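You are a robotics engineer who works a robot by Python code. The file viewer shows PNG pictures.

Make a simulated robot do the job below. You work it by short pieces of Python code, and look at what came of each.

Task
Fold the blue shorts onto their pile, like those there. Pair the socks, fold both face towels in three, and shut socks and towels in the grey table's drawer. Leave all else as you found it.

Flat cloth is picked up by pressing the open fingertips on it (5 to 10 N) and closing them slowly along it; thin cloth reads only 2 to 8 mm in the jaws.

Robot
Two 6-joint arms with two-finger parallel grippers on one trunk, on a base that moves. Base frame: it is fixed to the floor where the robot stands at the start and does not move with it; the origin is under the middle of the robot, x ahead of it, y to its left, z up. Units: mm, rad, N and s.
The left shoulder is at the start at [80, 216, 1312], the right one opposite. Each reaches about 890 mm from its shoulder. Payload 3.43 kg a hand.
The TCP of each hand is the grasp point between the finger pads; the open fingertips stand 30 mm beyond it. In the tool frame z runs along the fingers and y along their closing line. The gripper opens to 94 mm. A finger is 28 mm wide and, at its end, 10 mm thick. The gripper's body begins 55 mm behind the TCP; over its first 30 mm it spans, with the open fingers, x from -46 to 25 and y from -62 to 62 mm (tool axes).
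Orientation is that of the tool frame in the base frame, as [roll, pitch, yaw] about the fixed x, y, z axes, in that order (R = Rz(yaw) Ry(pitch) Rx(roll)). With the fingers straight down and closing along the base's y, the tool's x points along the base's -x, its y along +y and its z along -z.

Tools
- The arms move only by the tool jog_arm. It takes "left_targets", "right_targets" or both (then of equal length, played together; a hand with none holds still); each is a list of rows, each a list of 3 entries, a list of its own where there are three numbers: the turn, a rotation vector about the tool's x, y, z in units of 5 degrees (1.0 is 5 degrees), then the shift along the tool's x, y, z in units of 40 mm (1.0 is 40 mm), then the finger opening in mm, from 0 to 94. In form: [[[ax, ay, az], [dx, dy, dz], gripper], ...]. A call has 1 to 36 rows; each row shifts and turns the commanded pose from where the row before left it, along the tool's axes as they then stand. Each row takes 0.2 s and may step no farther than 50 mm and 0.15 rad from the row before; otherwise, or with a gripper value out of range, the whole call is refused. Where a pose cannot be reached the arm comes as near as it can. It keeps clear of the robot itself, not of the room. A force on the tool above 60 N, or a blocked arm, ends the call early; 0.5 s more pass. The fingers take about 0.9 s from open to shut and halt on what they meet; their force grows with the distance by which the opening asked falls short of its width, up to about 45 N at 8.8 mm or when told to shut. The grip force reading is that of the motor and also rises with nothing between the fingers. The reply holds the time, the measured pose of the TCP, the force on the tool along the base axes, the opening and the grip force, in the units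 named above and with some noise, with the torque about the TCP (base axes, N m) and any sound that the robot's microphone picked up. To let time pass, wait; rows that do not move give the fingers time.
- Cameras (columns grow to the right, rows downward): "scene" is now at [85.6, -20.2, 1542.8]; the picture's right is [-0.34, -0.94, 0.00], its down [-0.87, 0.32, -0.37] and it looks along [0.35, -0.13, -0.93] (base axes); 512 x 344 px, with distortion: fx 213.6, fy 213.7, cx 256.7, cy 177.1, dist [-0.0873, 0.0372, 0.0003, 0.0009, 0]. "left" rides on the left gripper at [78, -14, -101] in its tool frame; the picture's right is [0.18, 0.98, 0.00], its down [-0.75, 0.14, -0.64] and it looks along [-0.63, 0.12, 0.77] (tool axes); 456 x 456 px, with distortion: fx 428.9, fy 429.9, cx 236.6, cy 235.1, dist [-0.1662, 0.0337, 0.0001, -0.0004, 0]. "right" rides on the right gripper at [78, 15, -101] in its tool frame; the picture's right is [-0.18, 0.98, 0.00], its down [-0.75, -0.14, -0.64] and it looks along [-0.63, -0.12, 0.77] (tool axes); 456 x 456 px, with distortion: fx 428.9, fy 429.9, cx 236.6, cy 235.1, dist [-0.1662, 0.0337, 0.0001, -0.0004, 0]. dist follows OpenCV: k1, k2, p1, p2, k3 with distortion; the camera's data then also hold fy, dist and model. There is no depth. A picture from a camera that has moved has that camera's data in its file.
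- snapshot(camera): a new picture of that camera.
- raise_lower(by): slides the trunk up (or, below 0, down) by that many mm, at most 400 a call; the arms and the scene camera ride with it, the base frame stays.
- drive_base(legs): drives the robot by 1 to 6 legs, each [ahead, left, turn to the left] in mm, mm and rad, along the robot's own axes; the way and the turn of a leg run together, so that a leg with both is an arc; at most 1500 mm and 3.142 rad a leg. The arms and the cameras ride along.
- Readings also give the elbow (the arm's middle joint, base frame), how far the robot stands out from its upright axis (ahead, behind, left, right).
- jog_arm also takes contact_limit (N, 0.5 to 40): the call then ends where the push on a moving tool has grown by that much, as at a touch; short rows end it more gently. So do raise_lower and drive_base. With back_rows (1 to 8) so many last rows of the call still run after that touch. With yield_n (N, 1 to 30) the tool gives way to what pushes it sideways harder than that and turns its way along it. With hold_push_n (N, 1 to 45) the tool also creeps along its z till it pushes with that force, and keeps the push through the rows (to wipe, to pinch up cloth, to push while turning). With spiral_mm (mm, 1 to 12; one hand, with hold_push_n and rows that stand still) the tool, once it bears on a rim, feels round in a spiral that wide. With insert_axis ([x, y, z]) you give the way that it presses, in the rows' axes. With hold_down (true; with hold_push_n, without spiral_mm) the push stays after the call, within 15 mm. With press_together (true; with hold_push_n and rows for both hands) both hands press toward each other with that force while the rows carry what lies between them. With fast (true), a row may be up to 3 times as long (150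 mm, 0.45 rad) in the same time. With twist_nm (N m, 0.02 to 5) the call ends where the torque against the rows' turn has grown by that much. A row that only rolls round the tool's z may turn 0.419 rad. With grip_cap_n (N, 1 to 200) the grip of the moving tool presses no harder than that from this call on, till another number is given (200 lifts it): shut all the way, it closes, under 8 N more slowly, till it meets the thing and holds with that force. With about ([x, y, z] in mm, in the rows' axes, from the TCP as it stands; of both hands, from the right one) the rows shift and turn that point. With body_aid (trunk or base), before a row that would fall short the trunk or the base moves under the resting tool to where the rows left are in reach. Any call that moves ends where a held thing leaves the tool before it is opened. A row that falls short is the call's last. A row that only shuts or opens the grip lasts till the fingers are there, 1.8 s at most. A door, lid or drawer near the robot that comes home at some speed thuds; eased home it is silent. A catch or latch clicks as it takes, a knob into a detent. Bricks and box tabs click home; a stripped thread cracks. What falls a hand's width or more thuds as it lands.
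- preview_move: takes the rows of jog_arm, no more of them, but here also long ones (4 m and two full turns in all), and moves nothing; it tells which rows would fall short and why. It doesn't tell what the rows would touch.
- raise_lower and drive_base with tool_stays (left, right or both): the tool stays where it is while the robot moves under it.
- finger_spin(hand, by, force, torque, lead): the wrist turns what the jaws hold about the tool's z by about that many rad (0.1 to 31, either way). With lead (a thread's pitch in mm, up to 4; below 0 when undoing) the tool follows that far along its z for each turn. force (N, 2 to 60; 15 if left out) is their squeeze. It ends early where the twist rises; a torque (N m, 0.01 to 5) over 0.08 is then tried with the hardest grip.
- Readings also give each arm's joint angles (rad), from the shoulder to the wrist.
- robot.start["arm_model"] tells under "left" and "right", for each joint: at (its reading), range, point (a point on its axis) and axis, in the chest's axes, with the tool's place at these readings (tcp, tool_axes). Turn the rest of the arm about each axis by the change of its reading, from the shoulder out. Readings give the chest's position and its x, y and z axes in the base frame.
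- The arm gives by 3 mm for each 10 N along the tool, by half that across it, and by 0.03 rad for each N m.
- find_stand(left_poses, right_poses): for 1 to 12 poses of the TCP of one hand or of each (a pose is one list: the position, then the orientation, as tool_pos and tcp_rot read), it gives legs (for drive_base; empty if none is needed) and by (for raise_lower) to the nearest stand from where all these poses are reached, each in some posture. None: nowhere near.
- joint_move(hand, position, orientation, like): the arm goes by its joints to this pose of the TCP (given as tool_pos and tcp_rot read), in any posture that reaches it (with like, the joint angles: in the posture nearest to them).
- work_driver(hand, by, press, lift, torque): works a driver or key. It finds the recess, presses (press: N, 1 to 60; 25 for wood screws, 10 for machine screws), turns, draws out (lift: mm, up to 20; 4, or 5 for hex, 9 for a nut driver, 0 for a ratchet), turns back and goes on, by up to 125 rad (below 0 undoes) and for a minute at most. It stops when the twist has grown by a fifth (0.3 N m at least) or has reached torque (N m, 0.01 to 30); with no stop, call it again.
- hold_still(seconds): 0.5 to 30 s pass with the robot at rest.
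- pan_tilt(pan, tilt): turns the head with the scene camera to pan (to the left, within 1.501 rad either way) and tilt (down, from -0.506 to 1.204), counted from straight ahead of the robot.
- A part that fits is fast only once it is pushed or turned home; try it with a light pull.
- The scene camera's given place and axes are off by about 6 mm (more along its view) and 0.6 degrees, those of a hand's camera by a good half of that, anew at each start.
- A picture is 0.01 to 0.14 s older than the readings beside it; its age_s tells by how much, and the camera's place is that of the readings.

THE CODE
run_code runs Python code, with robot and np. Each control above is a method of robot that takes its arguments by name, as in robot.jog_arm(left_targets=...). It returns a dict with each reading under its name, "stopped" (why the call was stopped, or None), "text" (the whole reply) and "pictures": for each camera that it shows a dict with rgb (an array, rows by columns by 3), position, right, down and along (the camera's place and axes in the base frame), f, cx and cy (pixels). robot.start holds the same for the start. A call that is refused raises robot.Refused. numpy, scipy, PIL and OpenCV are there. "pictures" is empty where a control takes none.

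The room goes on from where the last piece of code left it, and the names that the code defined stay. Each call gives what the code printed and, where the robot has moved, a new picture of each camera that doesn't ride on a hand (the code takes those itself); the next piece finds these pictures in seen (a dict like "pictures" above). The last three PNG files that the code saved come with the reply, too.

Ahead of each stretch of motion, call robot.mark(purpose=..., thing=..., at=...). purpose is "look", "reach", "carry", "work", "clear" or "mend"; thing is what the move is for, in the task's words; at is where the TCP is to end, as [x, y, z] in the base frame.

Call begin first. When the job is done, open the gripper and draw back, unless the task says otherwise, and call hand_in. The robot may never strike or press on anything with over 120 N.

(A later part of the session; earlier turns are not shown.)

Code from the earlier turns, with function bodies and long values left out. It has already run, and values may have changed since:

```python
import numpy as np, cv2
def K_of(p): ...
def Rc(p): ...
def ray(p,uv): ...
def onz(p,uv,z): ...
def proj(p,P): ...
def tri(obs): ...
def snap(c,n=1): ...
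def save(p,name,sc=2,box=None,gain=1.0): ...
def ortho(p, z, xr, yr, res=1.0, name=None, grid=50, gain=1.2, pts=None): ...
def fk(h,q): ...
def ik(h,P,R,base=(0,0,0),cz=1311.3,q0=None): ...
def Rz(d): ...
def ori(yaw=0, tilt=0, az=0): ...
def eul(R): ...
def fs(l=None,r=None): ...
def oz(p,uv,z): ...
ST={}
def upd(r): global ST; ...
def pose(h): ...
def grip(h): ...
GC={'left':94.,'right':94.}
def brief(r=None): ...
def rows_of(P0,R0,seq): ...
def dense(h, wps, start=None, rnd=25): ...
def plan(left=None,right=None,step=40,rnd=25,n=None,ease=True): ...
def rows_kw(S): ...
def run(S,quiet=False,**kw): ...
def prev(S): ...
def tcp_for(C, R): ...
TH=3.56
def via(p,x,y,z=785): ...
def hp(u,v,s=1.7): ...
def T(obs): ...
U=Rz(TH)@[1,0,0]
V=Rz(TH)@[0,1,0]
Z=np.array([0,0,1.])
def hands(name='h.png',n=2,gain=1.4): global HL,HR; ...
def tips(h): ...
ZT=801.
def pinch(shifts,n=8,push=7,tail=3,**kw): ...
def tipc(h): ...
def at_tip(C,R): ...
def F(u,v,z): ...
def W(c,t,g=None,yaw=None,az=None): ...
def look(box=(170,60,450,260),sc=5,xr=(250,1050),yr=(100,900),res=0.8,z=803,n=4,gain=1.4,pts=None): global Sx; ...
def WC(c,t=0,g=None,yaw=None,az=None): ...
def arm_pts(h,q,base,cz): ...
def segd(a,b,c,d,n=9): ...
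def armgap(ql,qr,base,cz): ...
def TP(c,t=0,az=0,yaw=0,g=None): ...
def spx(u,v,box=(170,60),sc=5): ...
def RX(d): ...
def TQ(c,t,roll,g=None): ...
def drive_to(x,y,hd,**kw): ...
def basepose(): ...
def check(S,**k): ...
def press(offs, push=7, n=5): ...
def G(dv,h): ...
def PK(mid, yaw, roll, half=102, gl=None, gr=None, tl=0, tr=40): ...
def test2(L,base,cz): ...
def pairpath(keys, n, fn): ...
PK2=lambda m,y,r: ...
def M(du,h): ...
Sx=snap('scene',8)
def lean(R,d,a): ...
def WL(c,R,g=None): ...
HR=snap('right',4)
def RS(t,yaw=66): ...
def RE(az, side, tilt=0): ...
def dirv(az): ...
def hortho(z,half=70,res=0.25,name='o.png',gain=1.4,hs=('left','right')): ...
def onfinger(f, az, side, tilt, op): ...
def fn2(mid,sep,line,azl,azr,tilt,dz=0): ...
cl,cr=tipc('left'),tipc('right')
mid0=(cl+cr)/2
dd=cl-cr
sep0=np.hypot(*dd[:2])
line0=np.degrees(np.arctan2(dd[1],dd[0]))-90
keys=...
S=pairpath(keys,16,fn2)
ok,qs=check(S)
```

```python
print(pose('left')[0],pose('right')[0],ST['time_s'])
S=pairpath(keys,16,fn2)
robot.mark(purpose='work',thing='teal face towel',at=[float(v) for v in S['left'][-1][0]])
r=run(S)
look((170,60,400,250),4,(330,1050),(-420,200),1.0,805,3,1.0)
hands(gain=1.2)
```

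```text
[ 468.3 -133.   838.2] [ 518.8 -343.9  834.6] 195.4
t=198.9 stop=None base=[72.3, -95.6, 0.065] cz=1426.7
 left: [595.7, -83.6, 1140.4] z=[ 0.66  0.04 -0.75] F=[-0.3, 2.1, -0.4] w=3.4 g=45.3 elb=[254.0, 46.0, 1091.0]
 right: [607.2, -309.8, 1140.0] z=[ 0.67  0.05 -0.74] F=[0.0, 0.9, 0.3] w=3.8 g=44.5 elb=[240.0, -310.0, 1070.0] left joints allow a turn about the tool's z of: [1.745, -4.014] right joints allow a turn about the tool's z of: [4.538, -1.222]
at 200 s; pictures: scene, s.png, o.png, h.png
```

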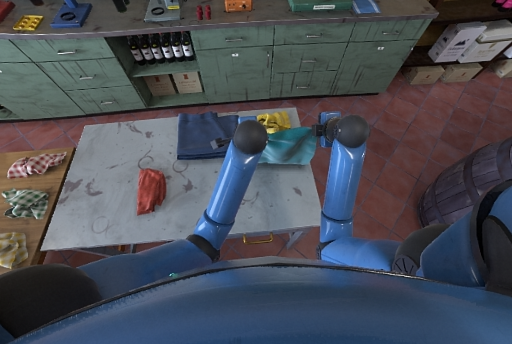

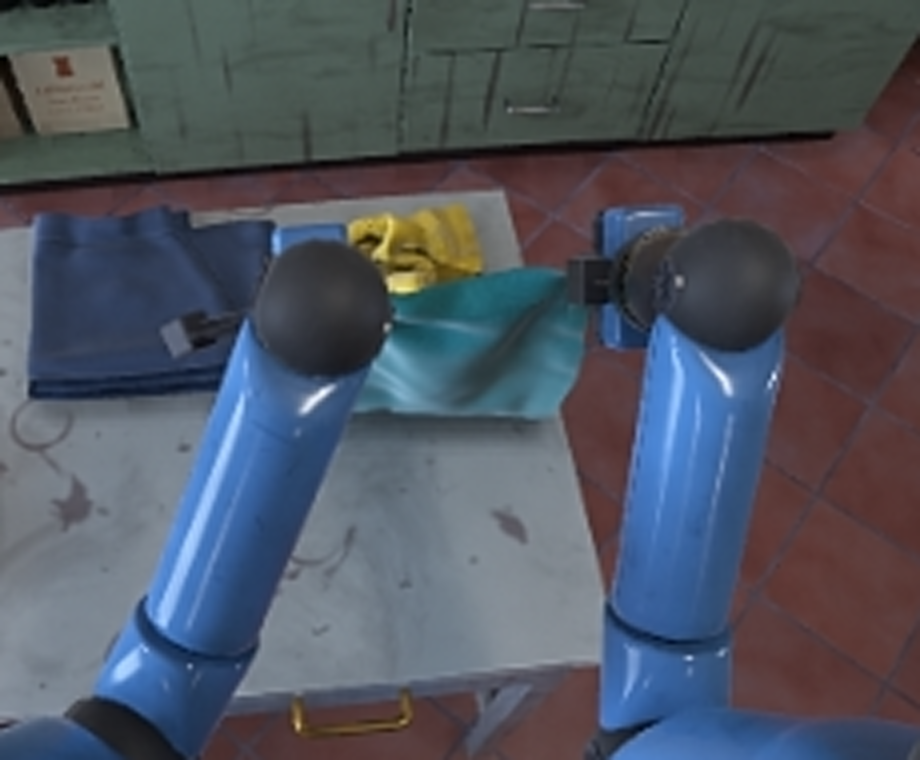

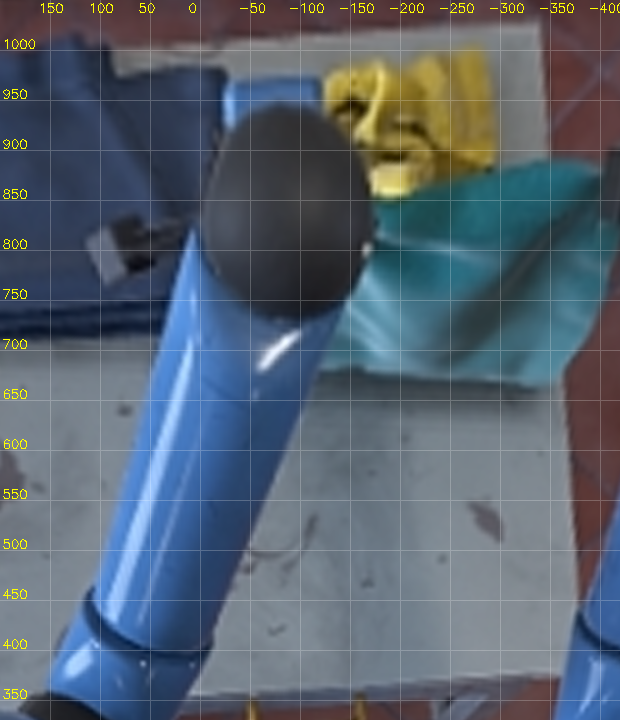

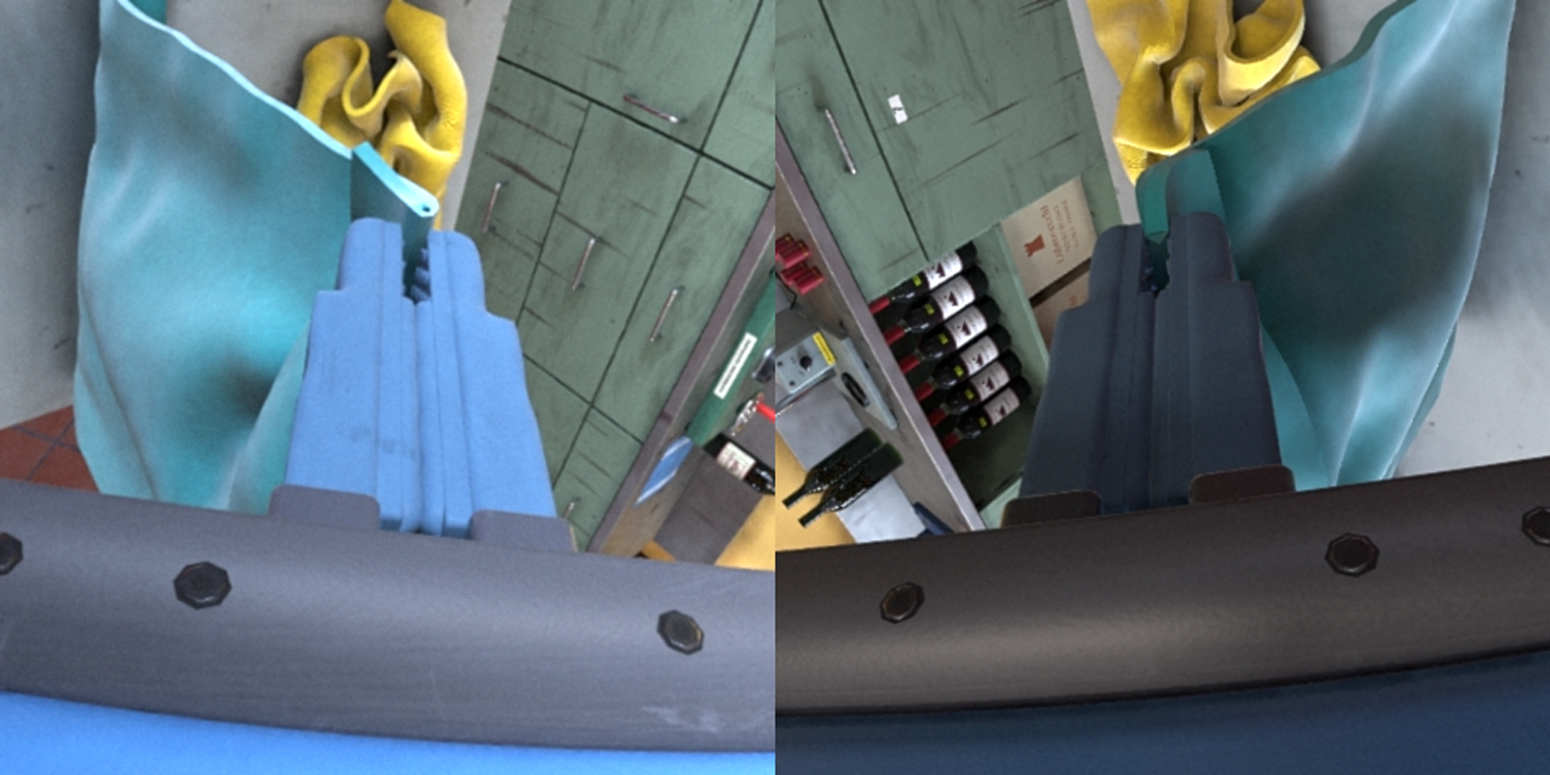

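```python
save(Sx,'s.png',10,(245,110,345,180),gain=1.3)
for uv in [(307.5,163.9),(260,163),(285,163.5)]:
    print(uv,[np.round(onz(Sx,uv,z)) for z in (801,830,860,890)])
for uv in [(78,370),(80,260),(95,100)]:
    print('L',uv,[np.round(onz(HL,np.array(uv)/1.7,z)) for z in (801,830,860,890)])
for uv in [(1510,10),(1490,180),(1450,350),(1400,470)]:
    print('R',uv,[np.round(onz(HR,(np.array(uv)-[775,0])/1.7,z)) for z in (801,830,860,890)])
```

```text
(307.5, 163.9) [array([[ 667., -353.,  801.]]), array([[ 651., -345.,  830.]]), array([[ 633., -336.,  860.]]), array([[ 616., -327.,  890.]])]
(260, 163) [array([[ 680., -130.,  801.]]), array([[ 663., -129.,  830.]]), array([[ 645., -128.,  860.]]), array([[ 627., -127.,  890.]])]
(285, 163.5) [array([[ 673., -247.,  801.]]), array([[ 656., -242.,  830.]]), array([[ 639., -237.,  860.]]), array([[ 621., -232.,  890.]])]
L (78, 370) [array([[ 670., -338.,  801.]]), array([[ 659., -315.,  830.]]), array([[ 647., -291.,  860.]]), array([[ 636., -266.,  890.]])]
L (80, 260) [array([[ 674., -252.,  801.]]), array([[ 662., -235.,  830.]]), array([[ 650., -217.,  860.]]), array([[ 639., -199.,  890.]])]
L (95, 100) [array([[ 683., -150.,  801.]]), array([[ 671., -140.,  830.]]), array([[ 658., -129.,  860.]]), array([[ 646., -119.,  890.]])]
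R (1510, 10) [array([[ 676., -281.,  801.]]), array([[ 666., -289.,  830.]]), array([[ 655., -297.,  860.]]), array([[ 645., -306.,  890.]])]
R (1490, 180) [array([[ 677., -180.,  801.]]), array([[ 667., -196.,  830.]]), array([[ 656., -211.,  860.]]), array([[ 646., -227.,  890.]])]
R (1450, 350) [array([[689., -42., 801.]]), array([[678., -67., 830.]]), array([[666., -93., 860.]]), array([[ 655., -119.,  890.]])]
R (1400, 470) [array([[719., 109., 801.]]), array([[705.,  73., 830.]]), array([[692.,  36., 860.]]), array([[678.,  -1., 890.]])]
at 200 s; pictures: s.png
```

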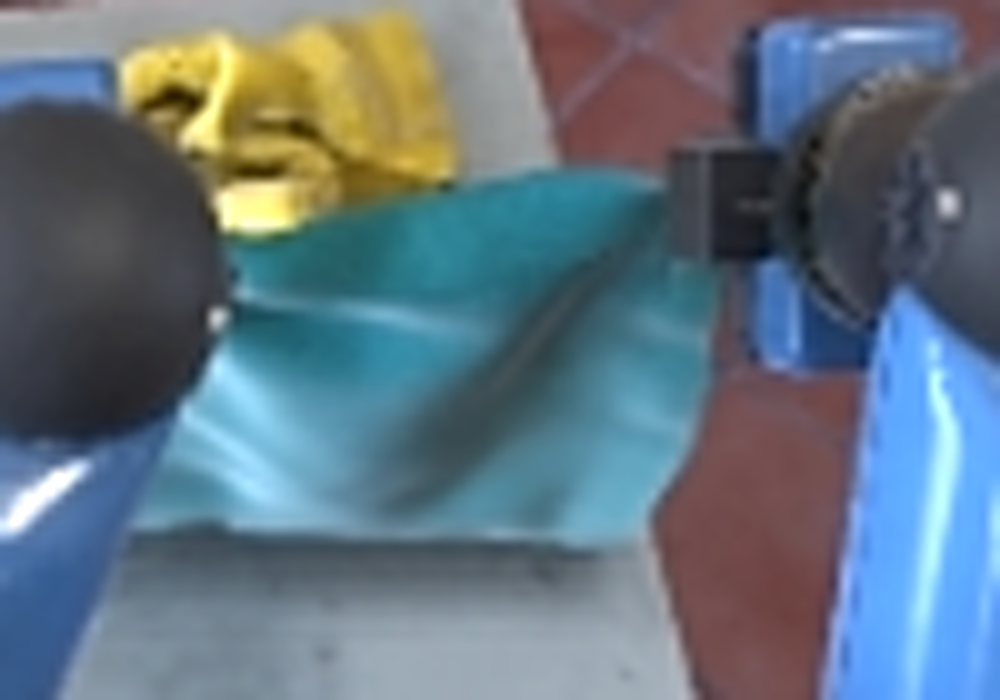

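```python
cl,cr=tipc('left'),tipc('right');mid0=(cl+cr)/2
keys=[(mid0,226,TH,TH,TH,42,0),
      (np.array([660,-190,1118.]),240,TH,TH,TH,42,0),
      (np.array([664,-190,1085.]),241,TH,TH,TH,41,0),
      (np.array([610,-193,1005.]),241,TH,TH,TH,36,0),
      (np.array([520,-199,905.]),241,TH,TH,TH,28,0),
      (np.array([455,-203,840.]),241,TH,TH,TH,22,0),
      (np.array([428,-204.5,818.]),241,TH,TH,TH,20,0)]
S=pairpath(keys,20,fn2)
ok,qs=check(S);print(ok,armgap(qs['left'],qs['right'],basepose(),1427))
if ok:
    robot.mark(purpose='work',thing='teal face towel',at=[float(v) for v in S['left'][-1][0]])
    r=run(S)
    look((190,90,370,240),5,(330,850),(-420,100),0.7,804,3,1.1)
    hands(gain=1.2)
```

```text
left n 20 maxerr 0.0 @ 0 low elbow [ 135.  127. 1063.] maxdq 0.05 qend [-0.88 -0.17  0.    1.78 -0.27 -1.39 -0.68]
right n 20 maxerr 0.0 @ 4 low elbow [ 166. -306. 1063.] maxdq 0.06 qend [ 0.19 -0.45  0.    1.99  0.07 -1.2  -1.77]
True 237.02638395275693
t=204.3 stop=None base=[72.3, -95.6, 0.065] cz=1426.8
 left: [409.3, -84.8, 846.3] z=[ 0.35  0.02 -0.94] F=[0.2, -0.5, 0.7] w=3.4 g=44.3 elb=[120.0, 143.0, 1064.0]
 right: [424.1, -326.7, 846.9] z=[ 0.34  0.02 -0.94] F=[0.3, 1.2, 1.3] w=3.8 g=45.4 elb=[41.0, -290.0, 1085.0] left joints allow a turn about the tool's z of: [2.269, -3.665] right joints allow a turn about the tool's z of: [4.712, -1.222]
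at 204 s; pictures: scene, s.png, o.png, h.png
```

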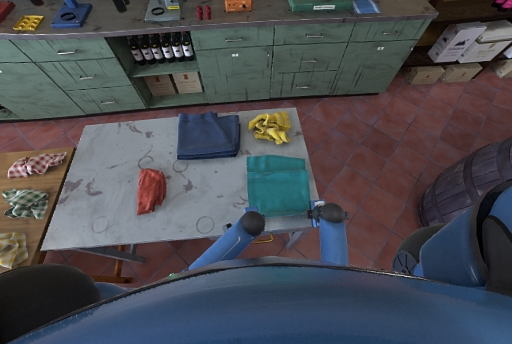

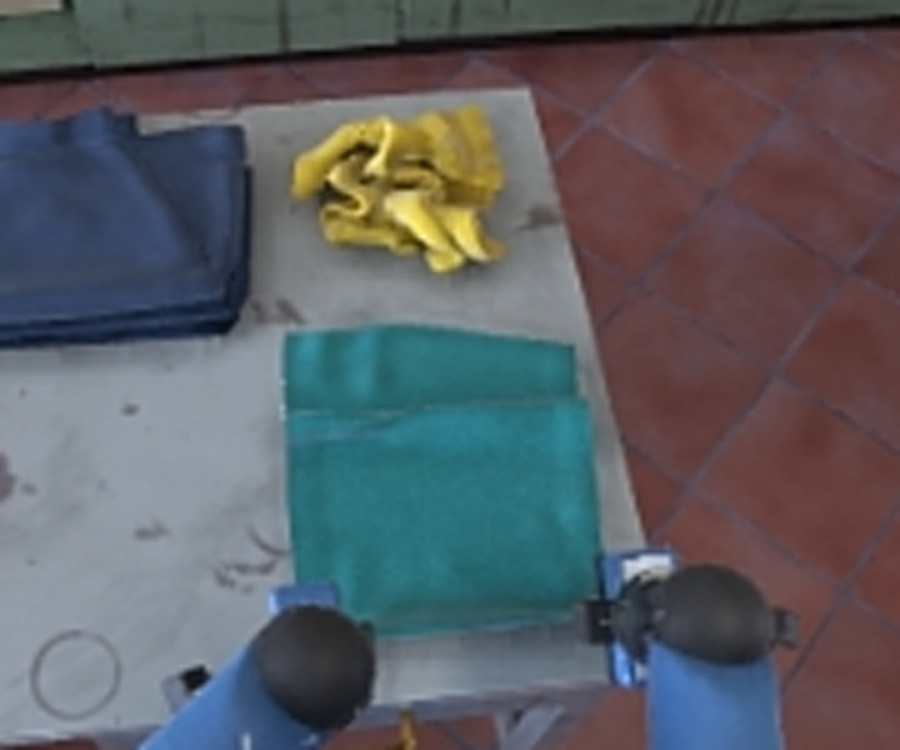

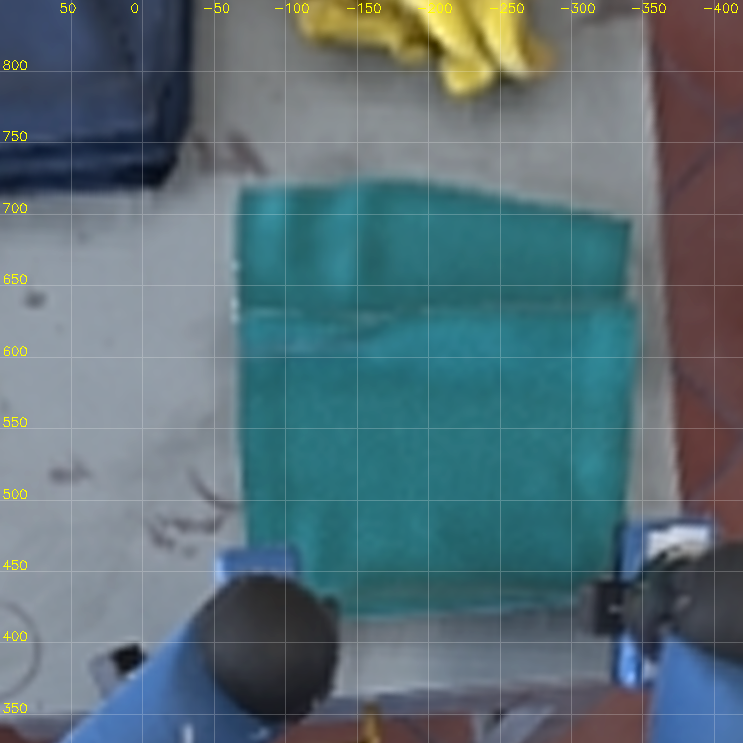

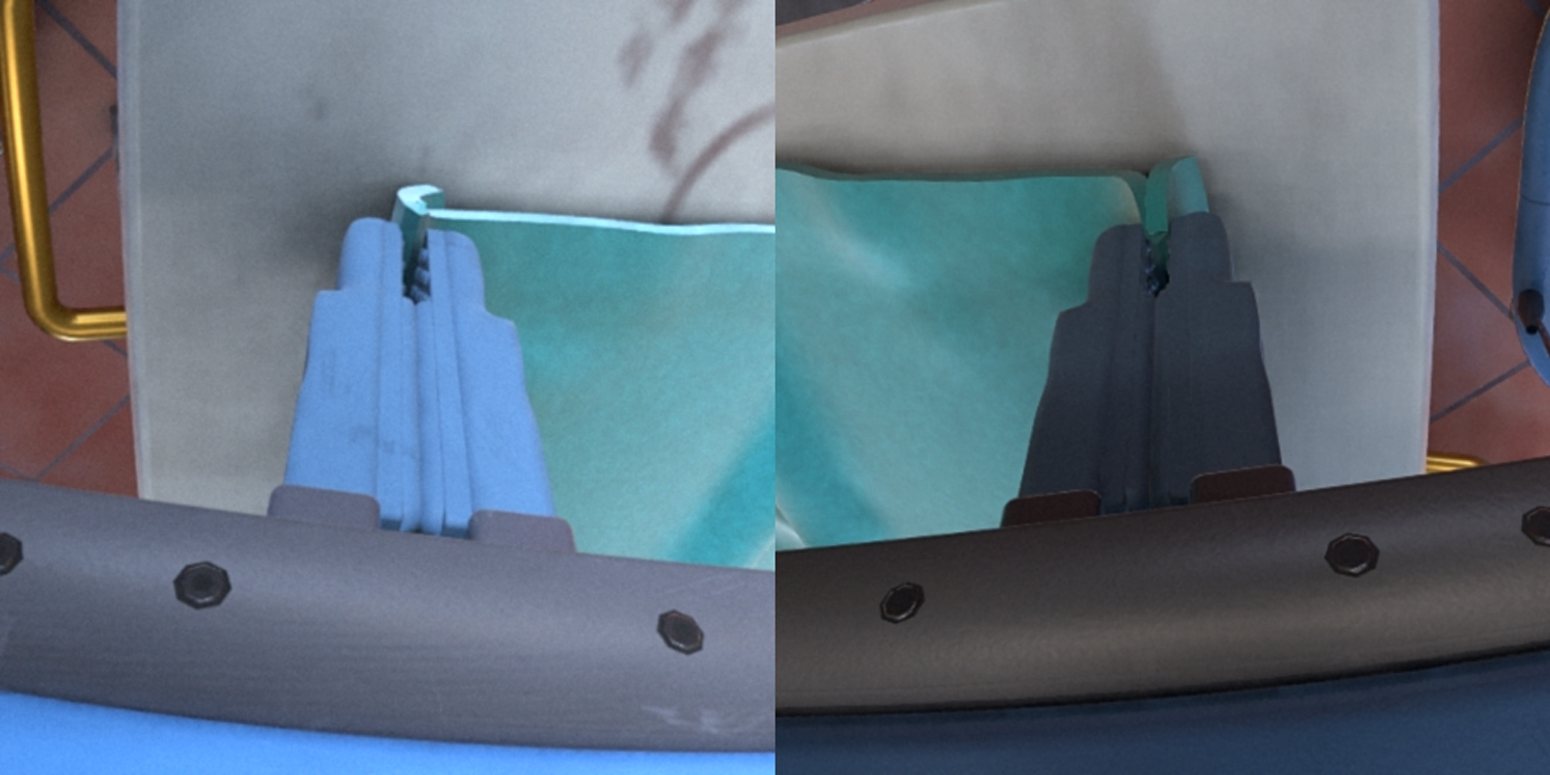

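```python
Sx=snap('scene',8)
save(Sx,'s.png',12,(240,145,320,220),gain=1.7)
cl,cr=tipc('left'),tipc('right');mid0=(cl+cr)/2
keys=[(mid0,241,TH,TH,TH,20,0),
      (mid0-U*40+Z*8,241,TH,TH,TH,12,0),
      (mid0-U*85+Z*6,241,TH,TH,TH,5,0)]
S=pairpath(keys,7,fn2)
ok,qs=check(S);print(ok,armgap(qs['left'],qs['right'],basepose(),1427));prev(S)
```

```text
left n 7 maxerr 0.0 @ 4 low elbow [ 120.  143. 1064.] maxdq 0.05 qend [-0.95 -0.21  0.    1.88 -0.07 -1.62 -0.63]
right n 7 maxerr 0.0 @ 2 low elbow [  39. -290. 1086.] maxdq 0.07 qend [ 0.22 -0.53  0.    2.1   0.02 -1.49 -1.79]
True 235.7111100560421
every row is in reach
at 204 s; pictures: scene, s.png
```

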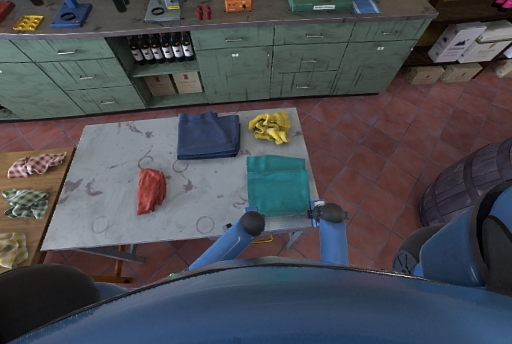

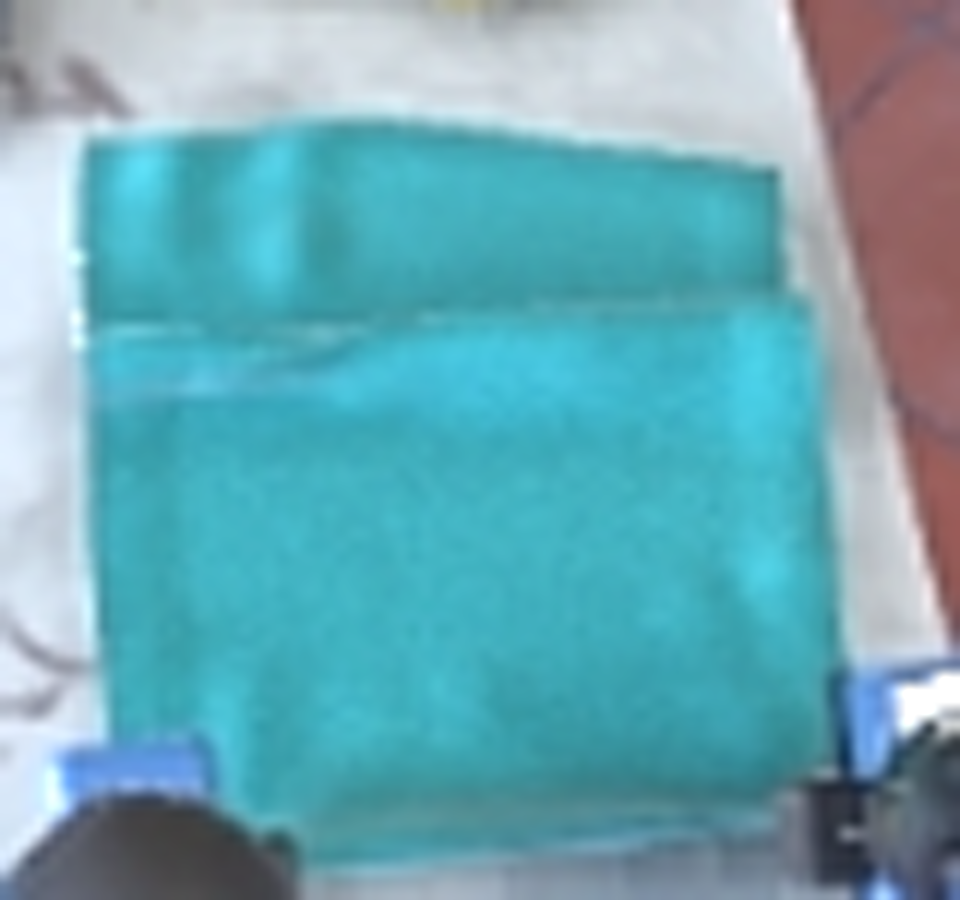

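```python
robot.mark(purpose='work',thing='teal face towel',at=[float(v) for v in S['left'][-1][0]])
r=run(S)
look((190,90,370,240),5,(300,820),(-420,100),0.7,804,4,1.3)
```

```text
t=206.3 stop=None base=[72.3, -95.6, 0.065] cz=1426.7
 left: [332.5, -90.7, 854.7] z=[ 0.08  0.01 -1.  ] F=[0.2, 1.5, 1.0] w=3.4 g=45.3 elb=[113.0, 155.0, 1065.0]
 right: [347.1, -330.7, 853.6] z=[ 0.09  0.   -1.  ] F=[-0.8, 0.3, -0.3] w=3.8 g=45.2 elb=[15.0, -283.0, 1096.0] left joints allow a turn about the tool's z of: [2.269, -3.491] right joints allow a turn about the tool's z of: [4.712, -1.222]
at 206 s; pictures: scene, s.png, o.png
```

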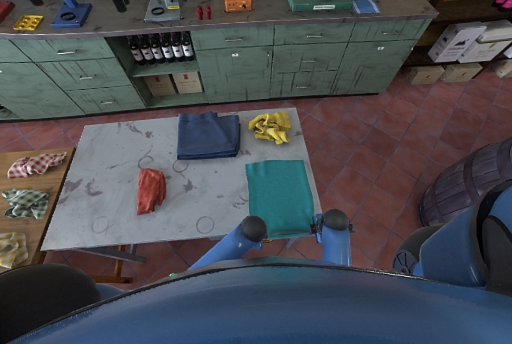

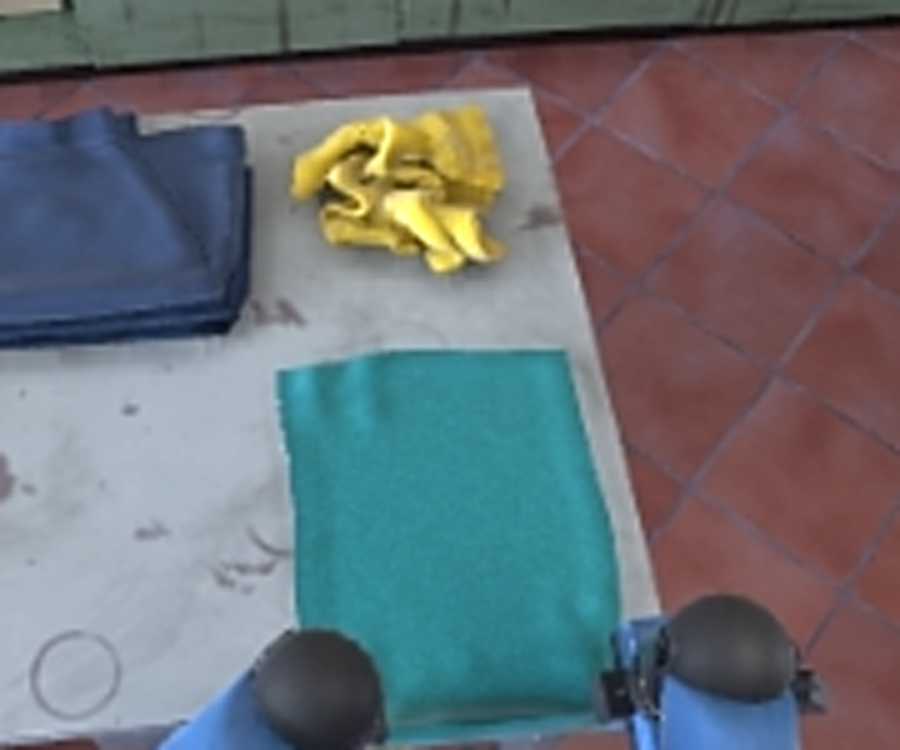

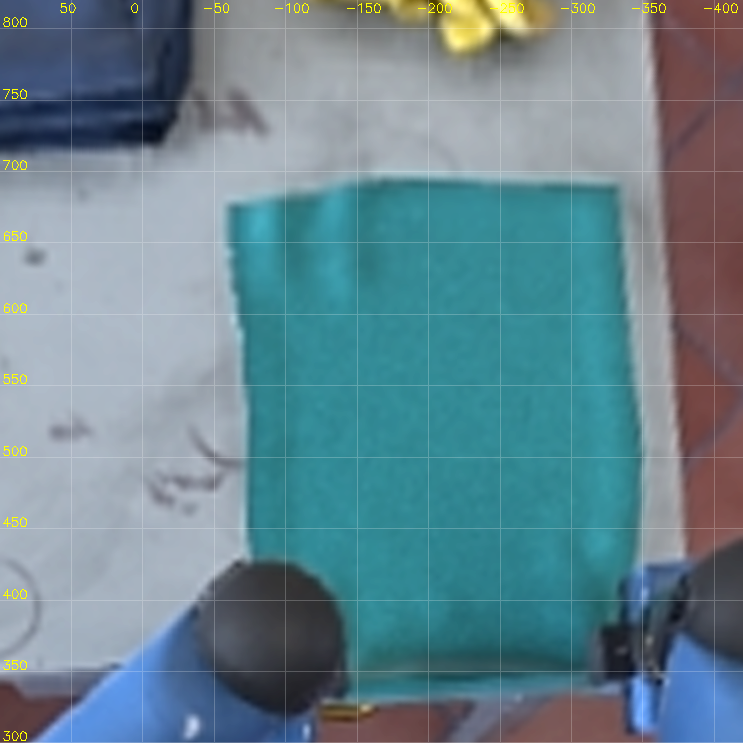

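```python
hands(gain=1.2)
hortho(815,half=70,res=0.25,gain=1.2)
cl,cr=tipc('left'),tipc('right');mid0=(cl+cr)/2;print(cl,cr,mid0)
keys=[(mid0,241,TH,TH,TH,5,0),
      (mid0+U*45+Z*42,243,TH,TH,TH,3,0),
      (mid0+U*108+Z*80,244,TH,TH,TH,-5,0),
      (mid0+U*165+Z*40,244,TH,TH,TH,-15,0),
      (mid0+U*208+Z*-6,244,TH,TH,TH,-22,0)]
S=pairpath(keys,13,fn2)
ok,qs=check(S);print(ok,armgap(qs['left'],qs['right'],basepose(),1427))
```

```text
[334.84666256 -90.48919004 824.79266421] [ 349.81278383 -330.59745278  823.72308102] [ 342.3297232  -210.54332141  824.25787261]
left n 13 maxerr 0.0 @ 9 low elbow [ 133.  129. 1063.] maxdq 0.22 qend [-0.44  0.57  0.    0.77  0.16 -1.7  -1.14]
right n 13 maxerr 5.5 @ 7 low elbow [ 157. -306. 1063.] maxdq 0.18 qend [ 0.08  0.38  0.    1.1  -0.03 -1.86 -1.65]
False 244.0000074250007
at 206 s; pictures: h.png, o.png
```

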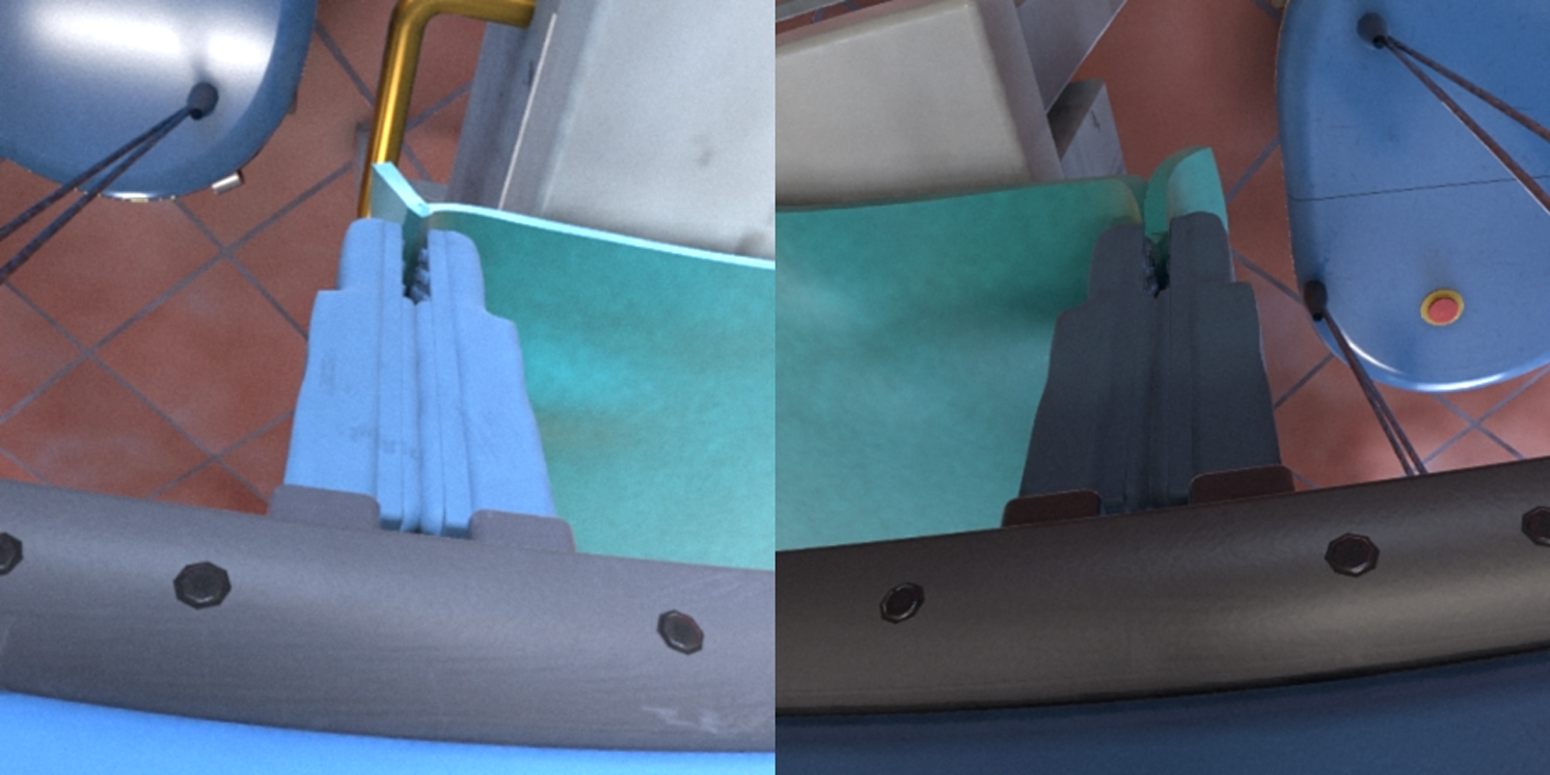

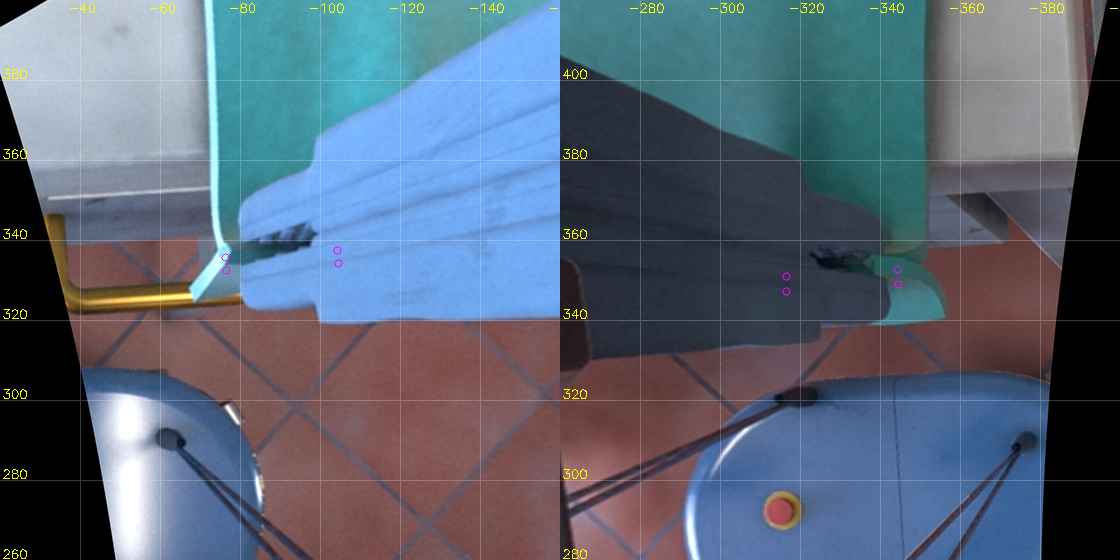

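```python
keys=[(mid0,241,TH,TH,TH,5,0),
      (mid0+U*42+Z*36,243,TH,TH,TH,4,0),
      (mid0+U*96+Z*70,244,TH,TH,TH,0,0),
      (mid0+U*148+Z*30,244,TH,TH,TH,-11,0),
      (mid0+U*188+Z*-7,244,TH,TH,TH,-20,0)]
S=pairpath(keys,13,fn2)
ok,qs=check(S);print(ok,armgap(qs['left'],qs['right'],basepose(),1427))
if ok:
    robot.mark(purpose='work',thing='teal face towel',at=[float(v) for v in S['left'][-1][0]])
    r=run(S)
    look((190,90,370,240),5,(300,820),(-420,100),0.7,806,4,1.3)
    hands(gain=1.2)
```

```text
left n 13 maxerr 0.0 @ 10 low elbow [ 142.  121. 1063.] maxdq 0.18 qend [-0.46  0.46  0.    0.97  0.16 -1.74 -1.11]
right n 13 maxerr 0.0 @ 11 low elbow [ 158. -306. 1063.] maxdq 0.16 qend [ 0.08  0.28  0.    1.24 -0.03 -1.87 -1.66]
True 244.00000742500066
t=209.4 stop=None base=[72.3, -95.6, 0.065] cz=1426.8
 left: [532.3, -76.9, 845.5] z=[-0.34 -0.02 -0.94] F=[-1.0, 0.8, 3.2] w=3.4 g=44.5 elb=[317.0, 48.0, 1119.0]
 right: [548.4, -319.6, 845.3] z=[-0.34 -0.02 -0.94] F=[-1.2, 0.1, 0.8] w=3.8 g=45.2 elb=[304.0, -309.0, 1090.0] left joints allow a turn about the tool's z of: [1.745, -4.014] right joints allow a turn about the tool's z of: [4.538, -1.222]
at 209 s; pictures: scene, s.png, o.png, h.png
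```

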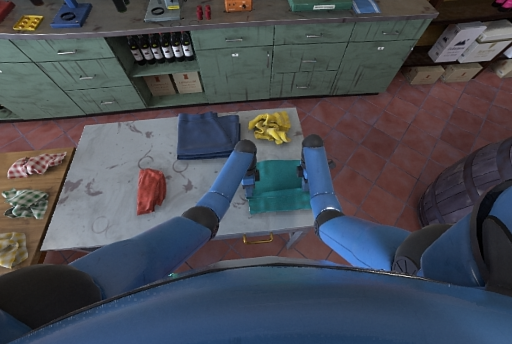

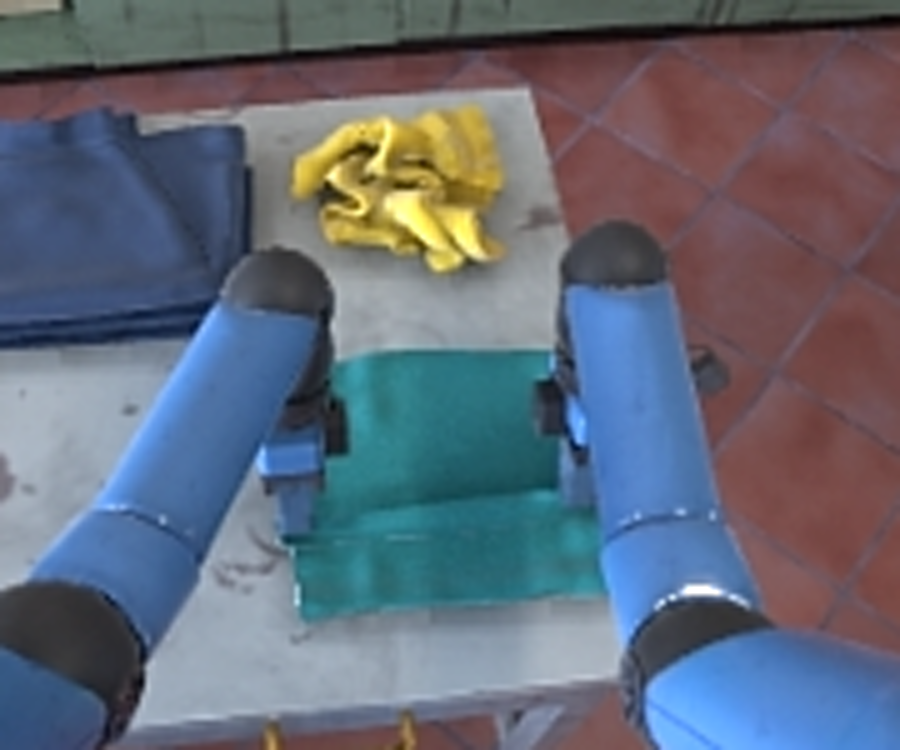

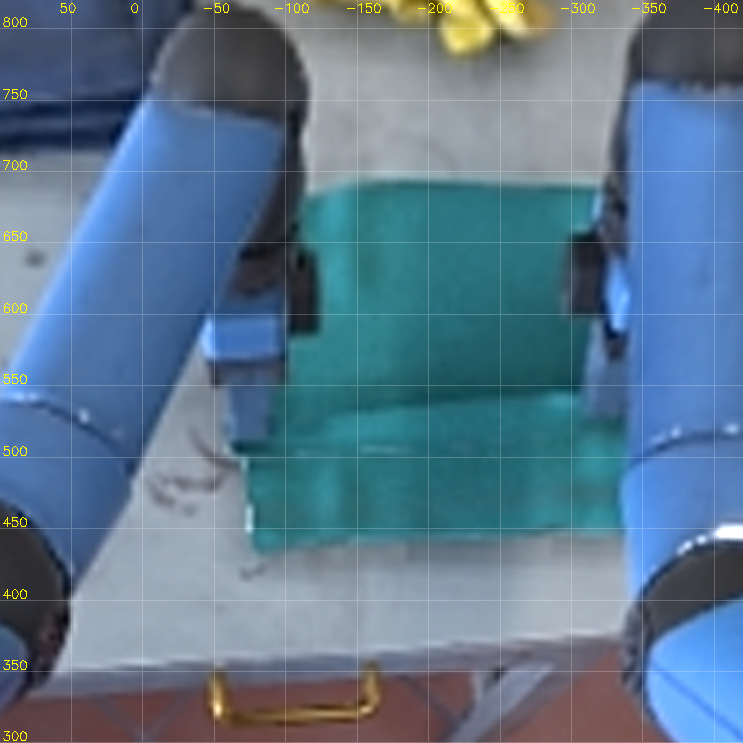

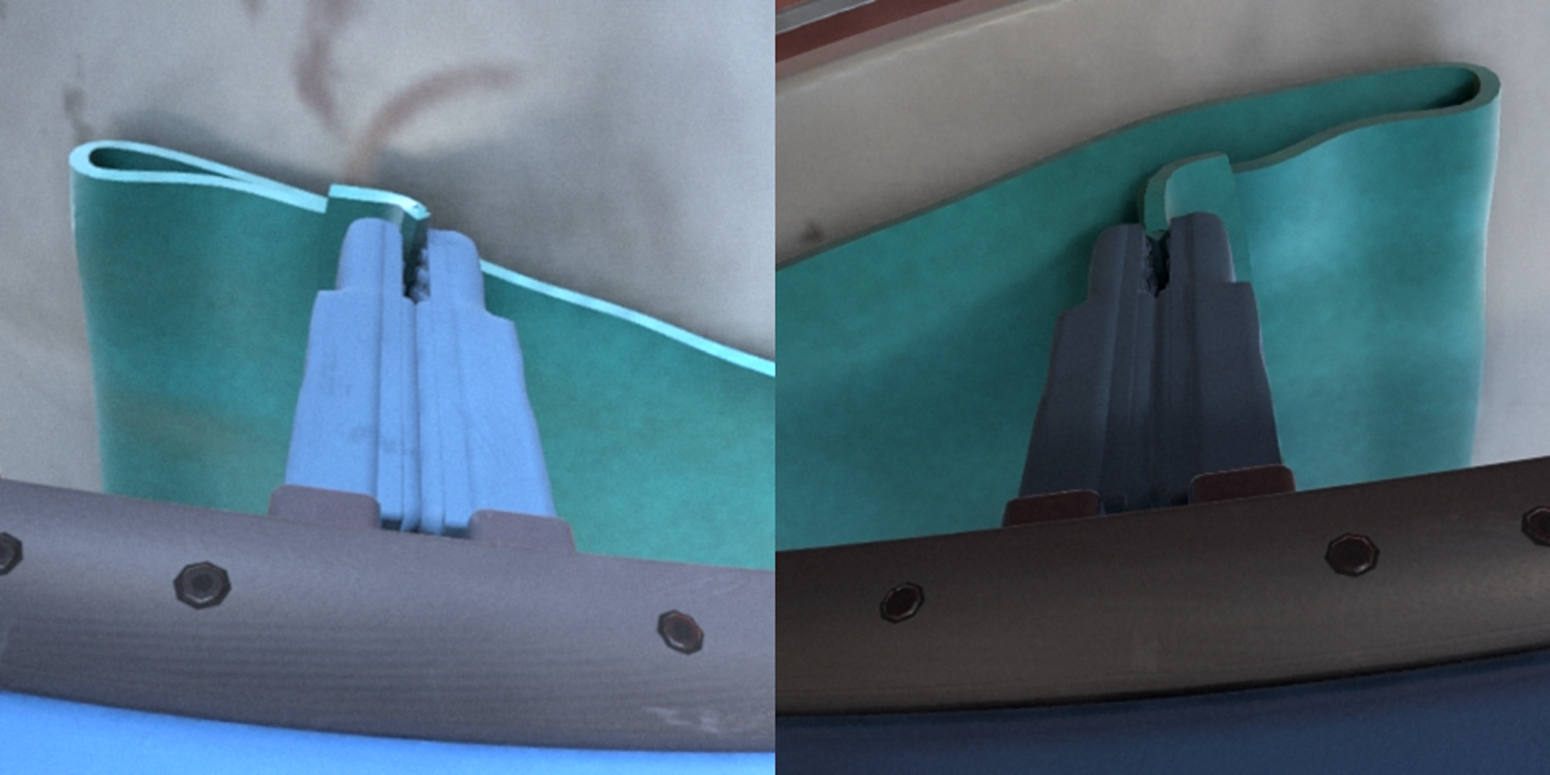

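```python
cl,cr=tipc('left'),tipc('right')
S=plan(left=[WL(cl+Z*3-U*2,lean(RE(TH,'left'),U,-13),25),WL(cl+Z*7-U*4,RE(TH,'left'),62)],
       right=[WL(cr+Z*3-U*2,lean(RE(TH,'right'),U,-13),25),WL(cr+Z*7-U*4,RE(TH,'right'),62)],n=5,ease=False)
ok,qs=check(S)
robot.mark(purpose='clear',thing='teal face towel',at=[float(v) for v in S['left'][-1][0]])
r=run(S)
look((190,90,370,240),5,(300,820),(-420,100),0.7,806,4,1.3)
hands(gain=1.2)
```

```text
left n 5 maxerr 0.0 @ 3 low elbow [ 236.   72. 1080.] maxdq 0.12 qend [-0.55  0.21  0.    1.41  0.   -1.62 -1.02]
right n 5 maxerr 0.0 @ 0 low elbow [ 215. -308. 1066.] maxdq 0.1 qend [ 0.1   0.04  0.    1.63 -0.   -1.66 -1.67]
t=211.0 stop=None base=[72.3, -95.6, 0.065] cz=1426.7
 left: [518.8, -77.4, 853.9] z=[-0. -0. -1.] F=[-0.2, -0.4, 1.6] w=62.4 g=0.1 elb=[237.0, 72.0, 1080.0]
 right: [534.5, -321.0, 853.1] z=[-0. -0. -1.] F=[-0.9, 0.3, 0.9] w=62.1 g=0.2 elb=[215.0, -308.0, 1066.0] left joints allow a turn about the tool's z of: [1.92, -4.014] right joints allow a turn about the tool's z of: [4.538, -1.222]
at 211 s; pictures: scene, s.png, o.png, h.png
```

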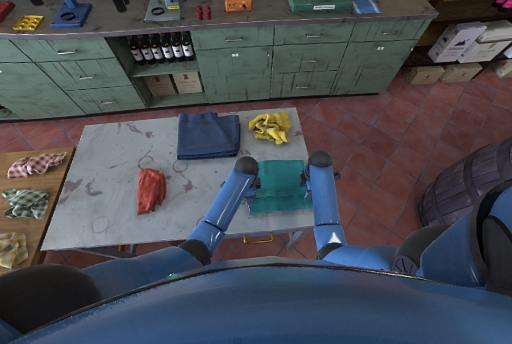

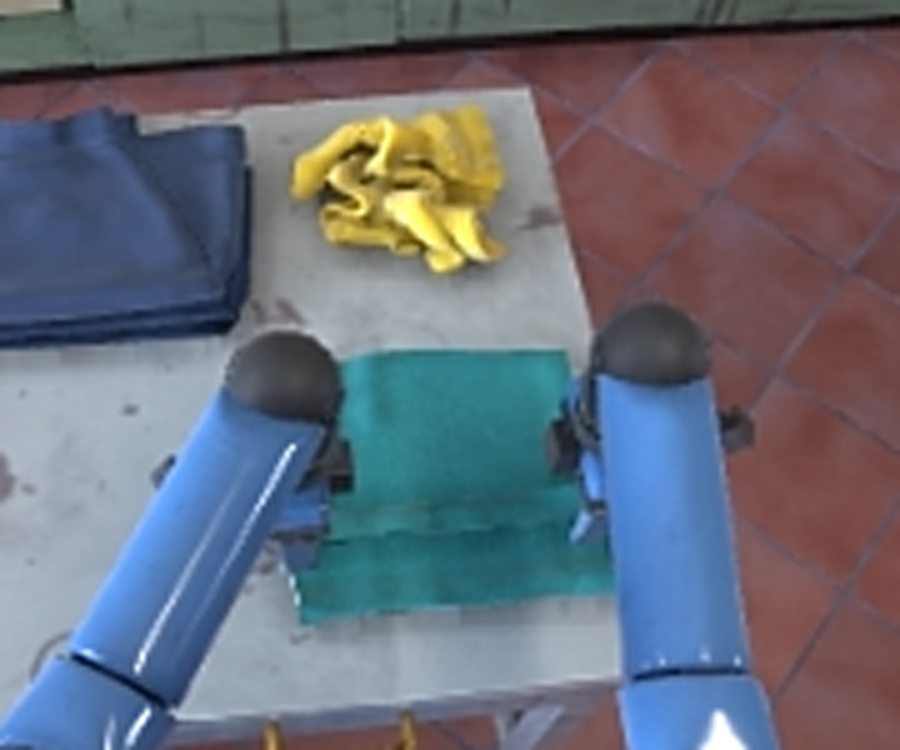

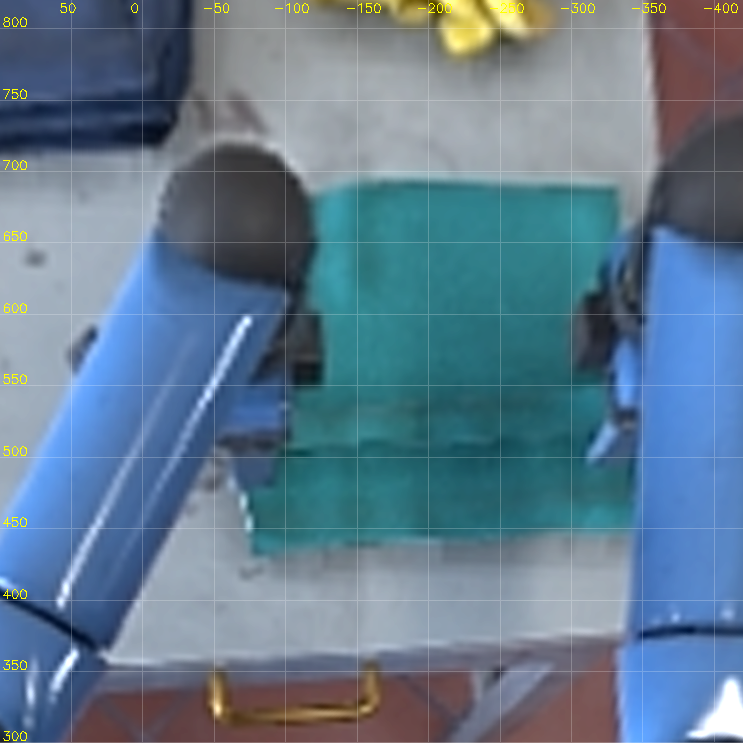

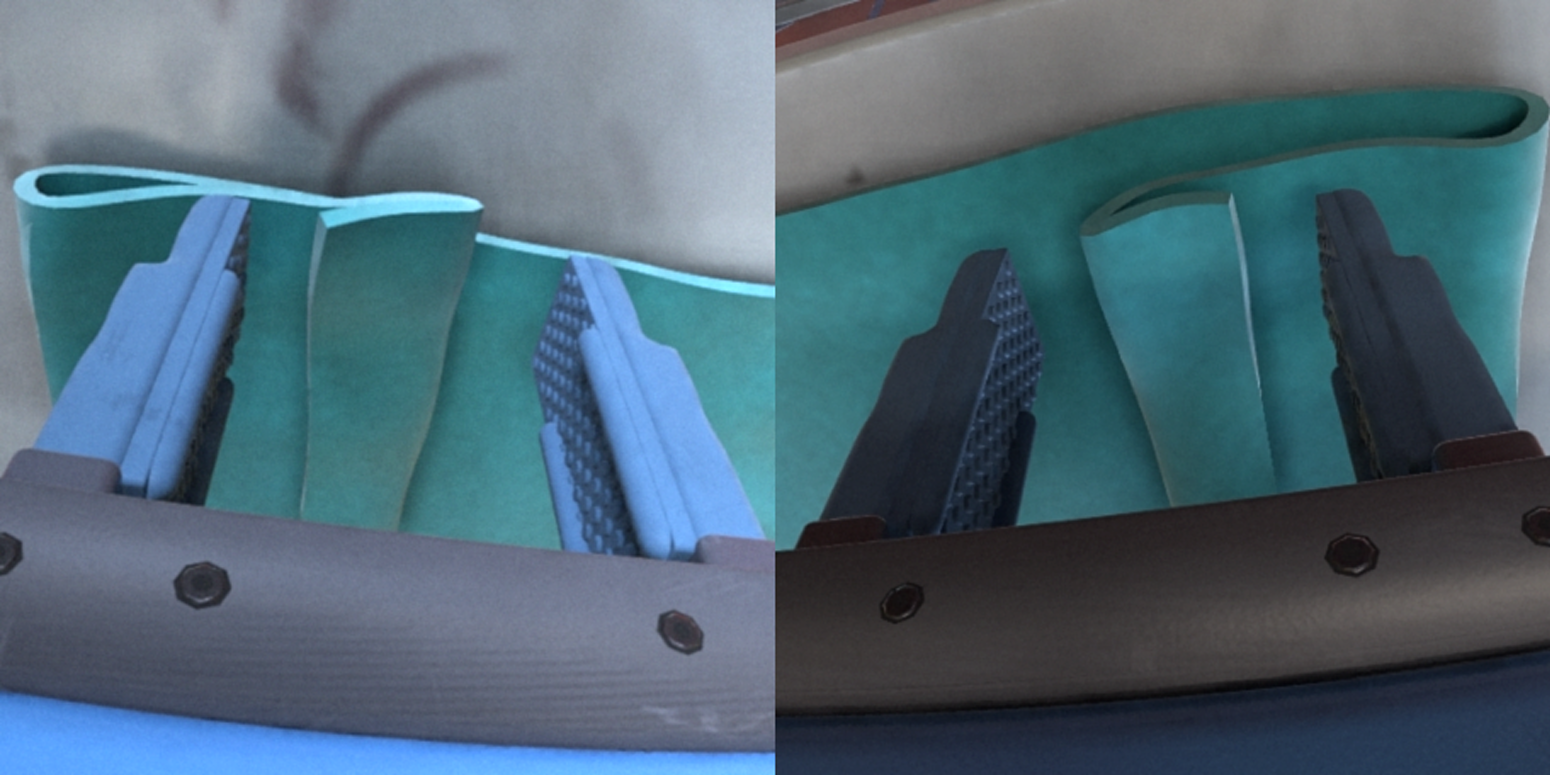

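```python
hortho(809,half=100,res=0.33,gain=1.3)
```

```text
at 211 s; pictures: o.png
```

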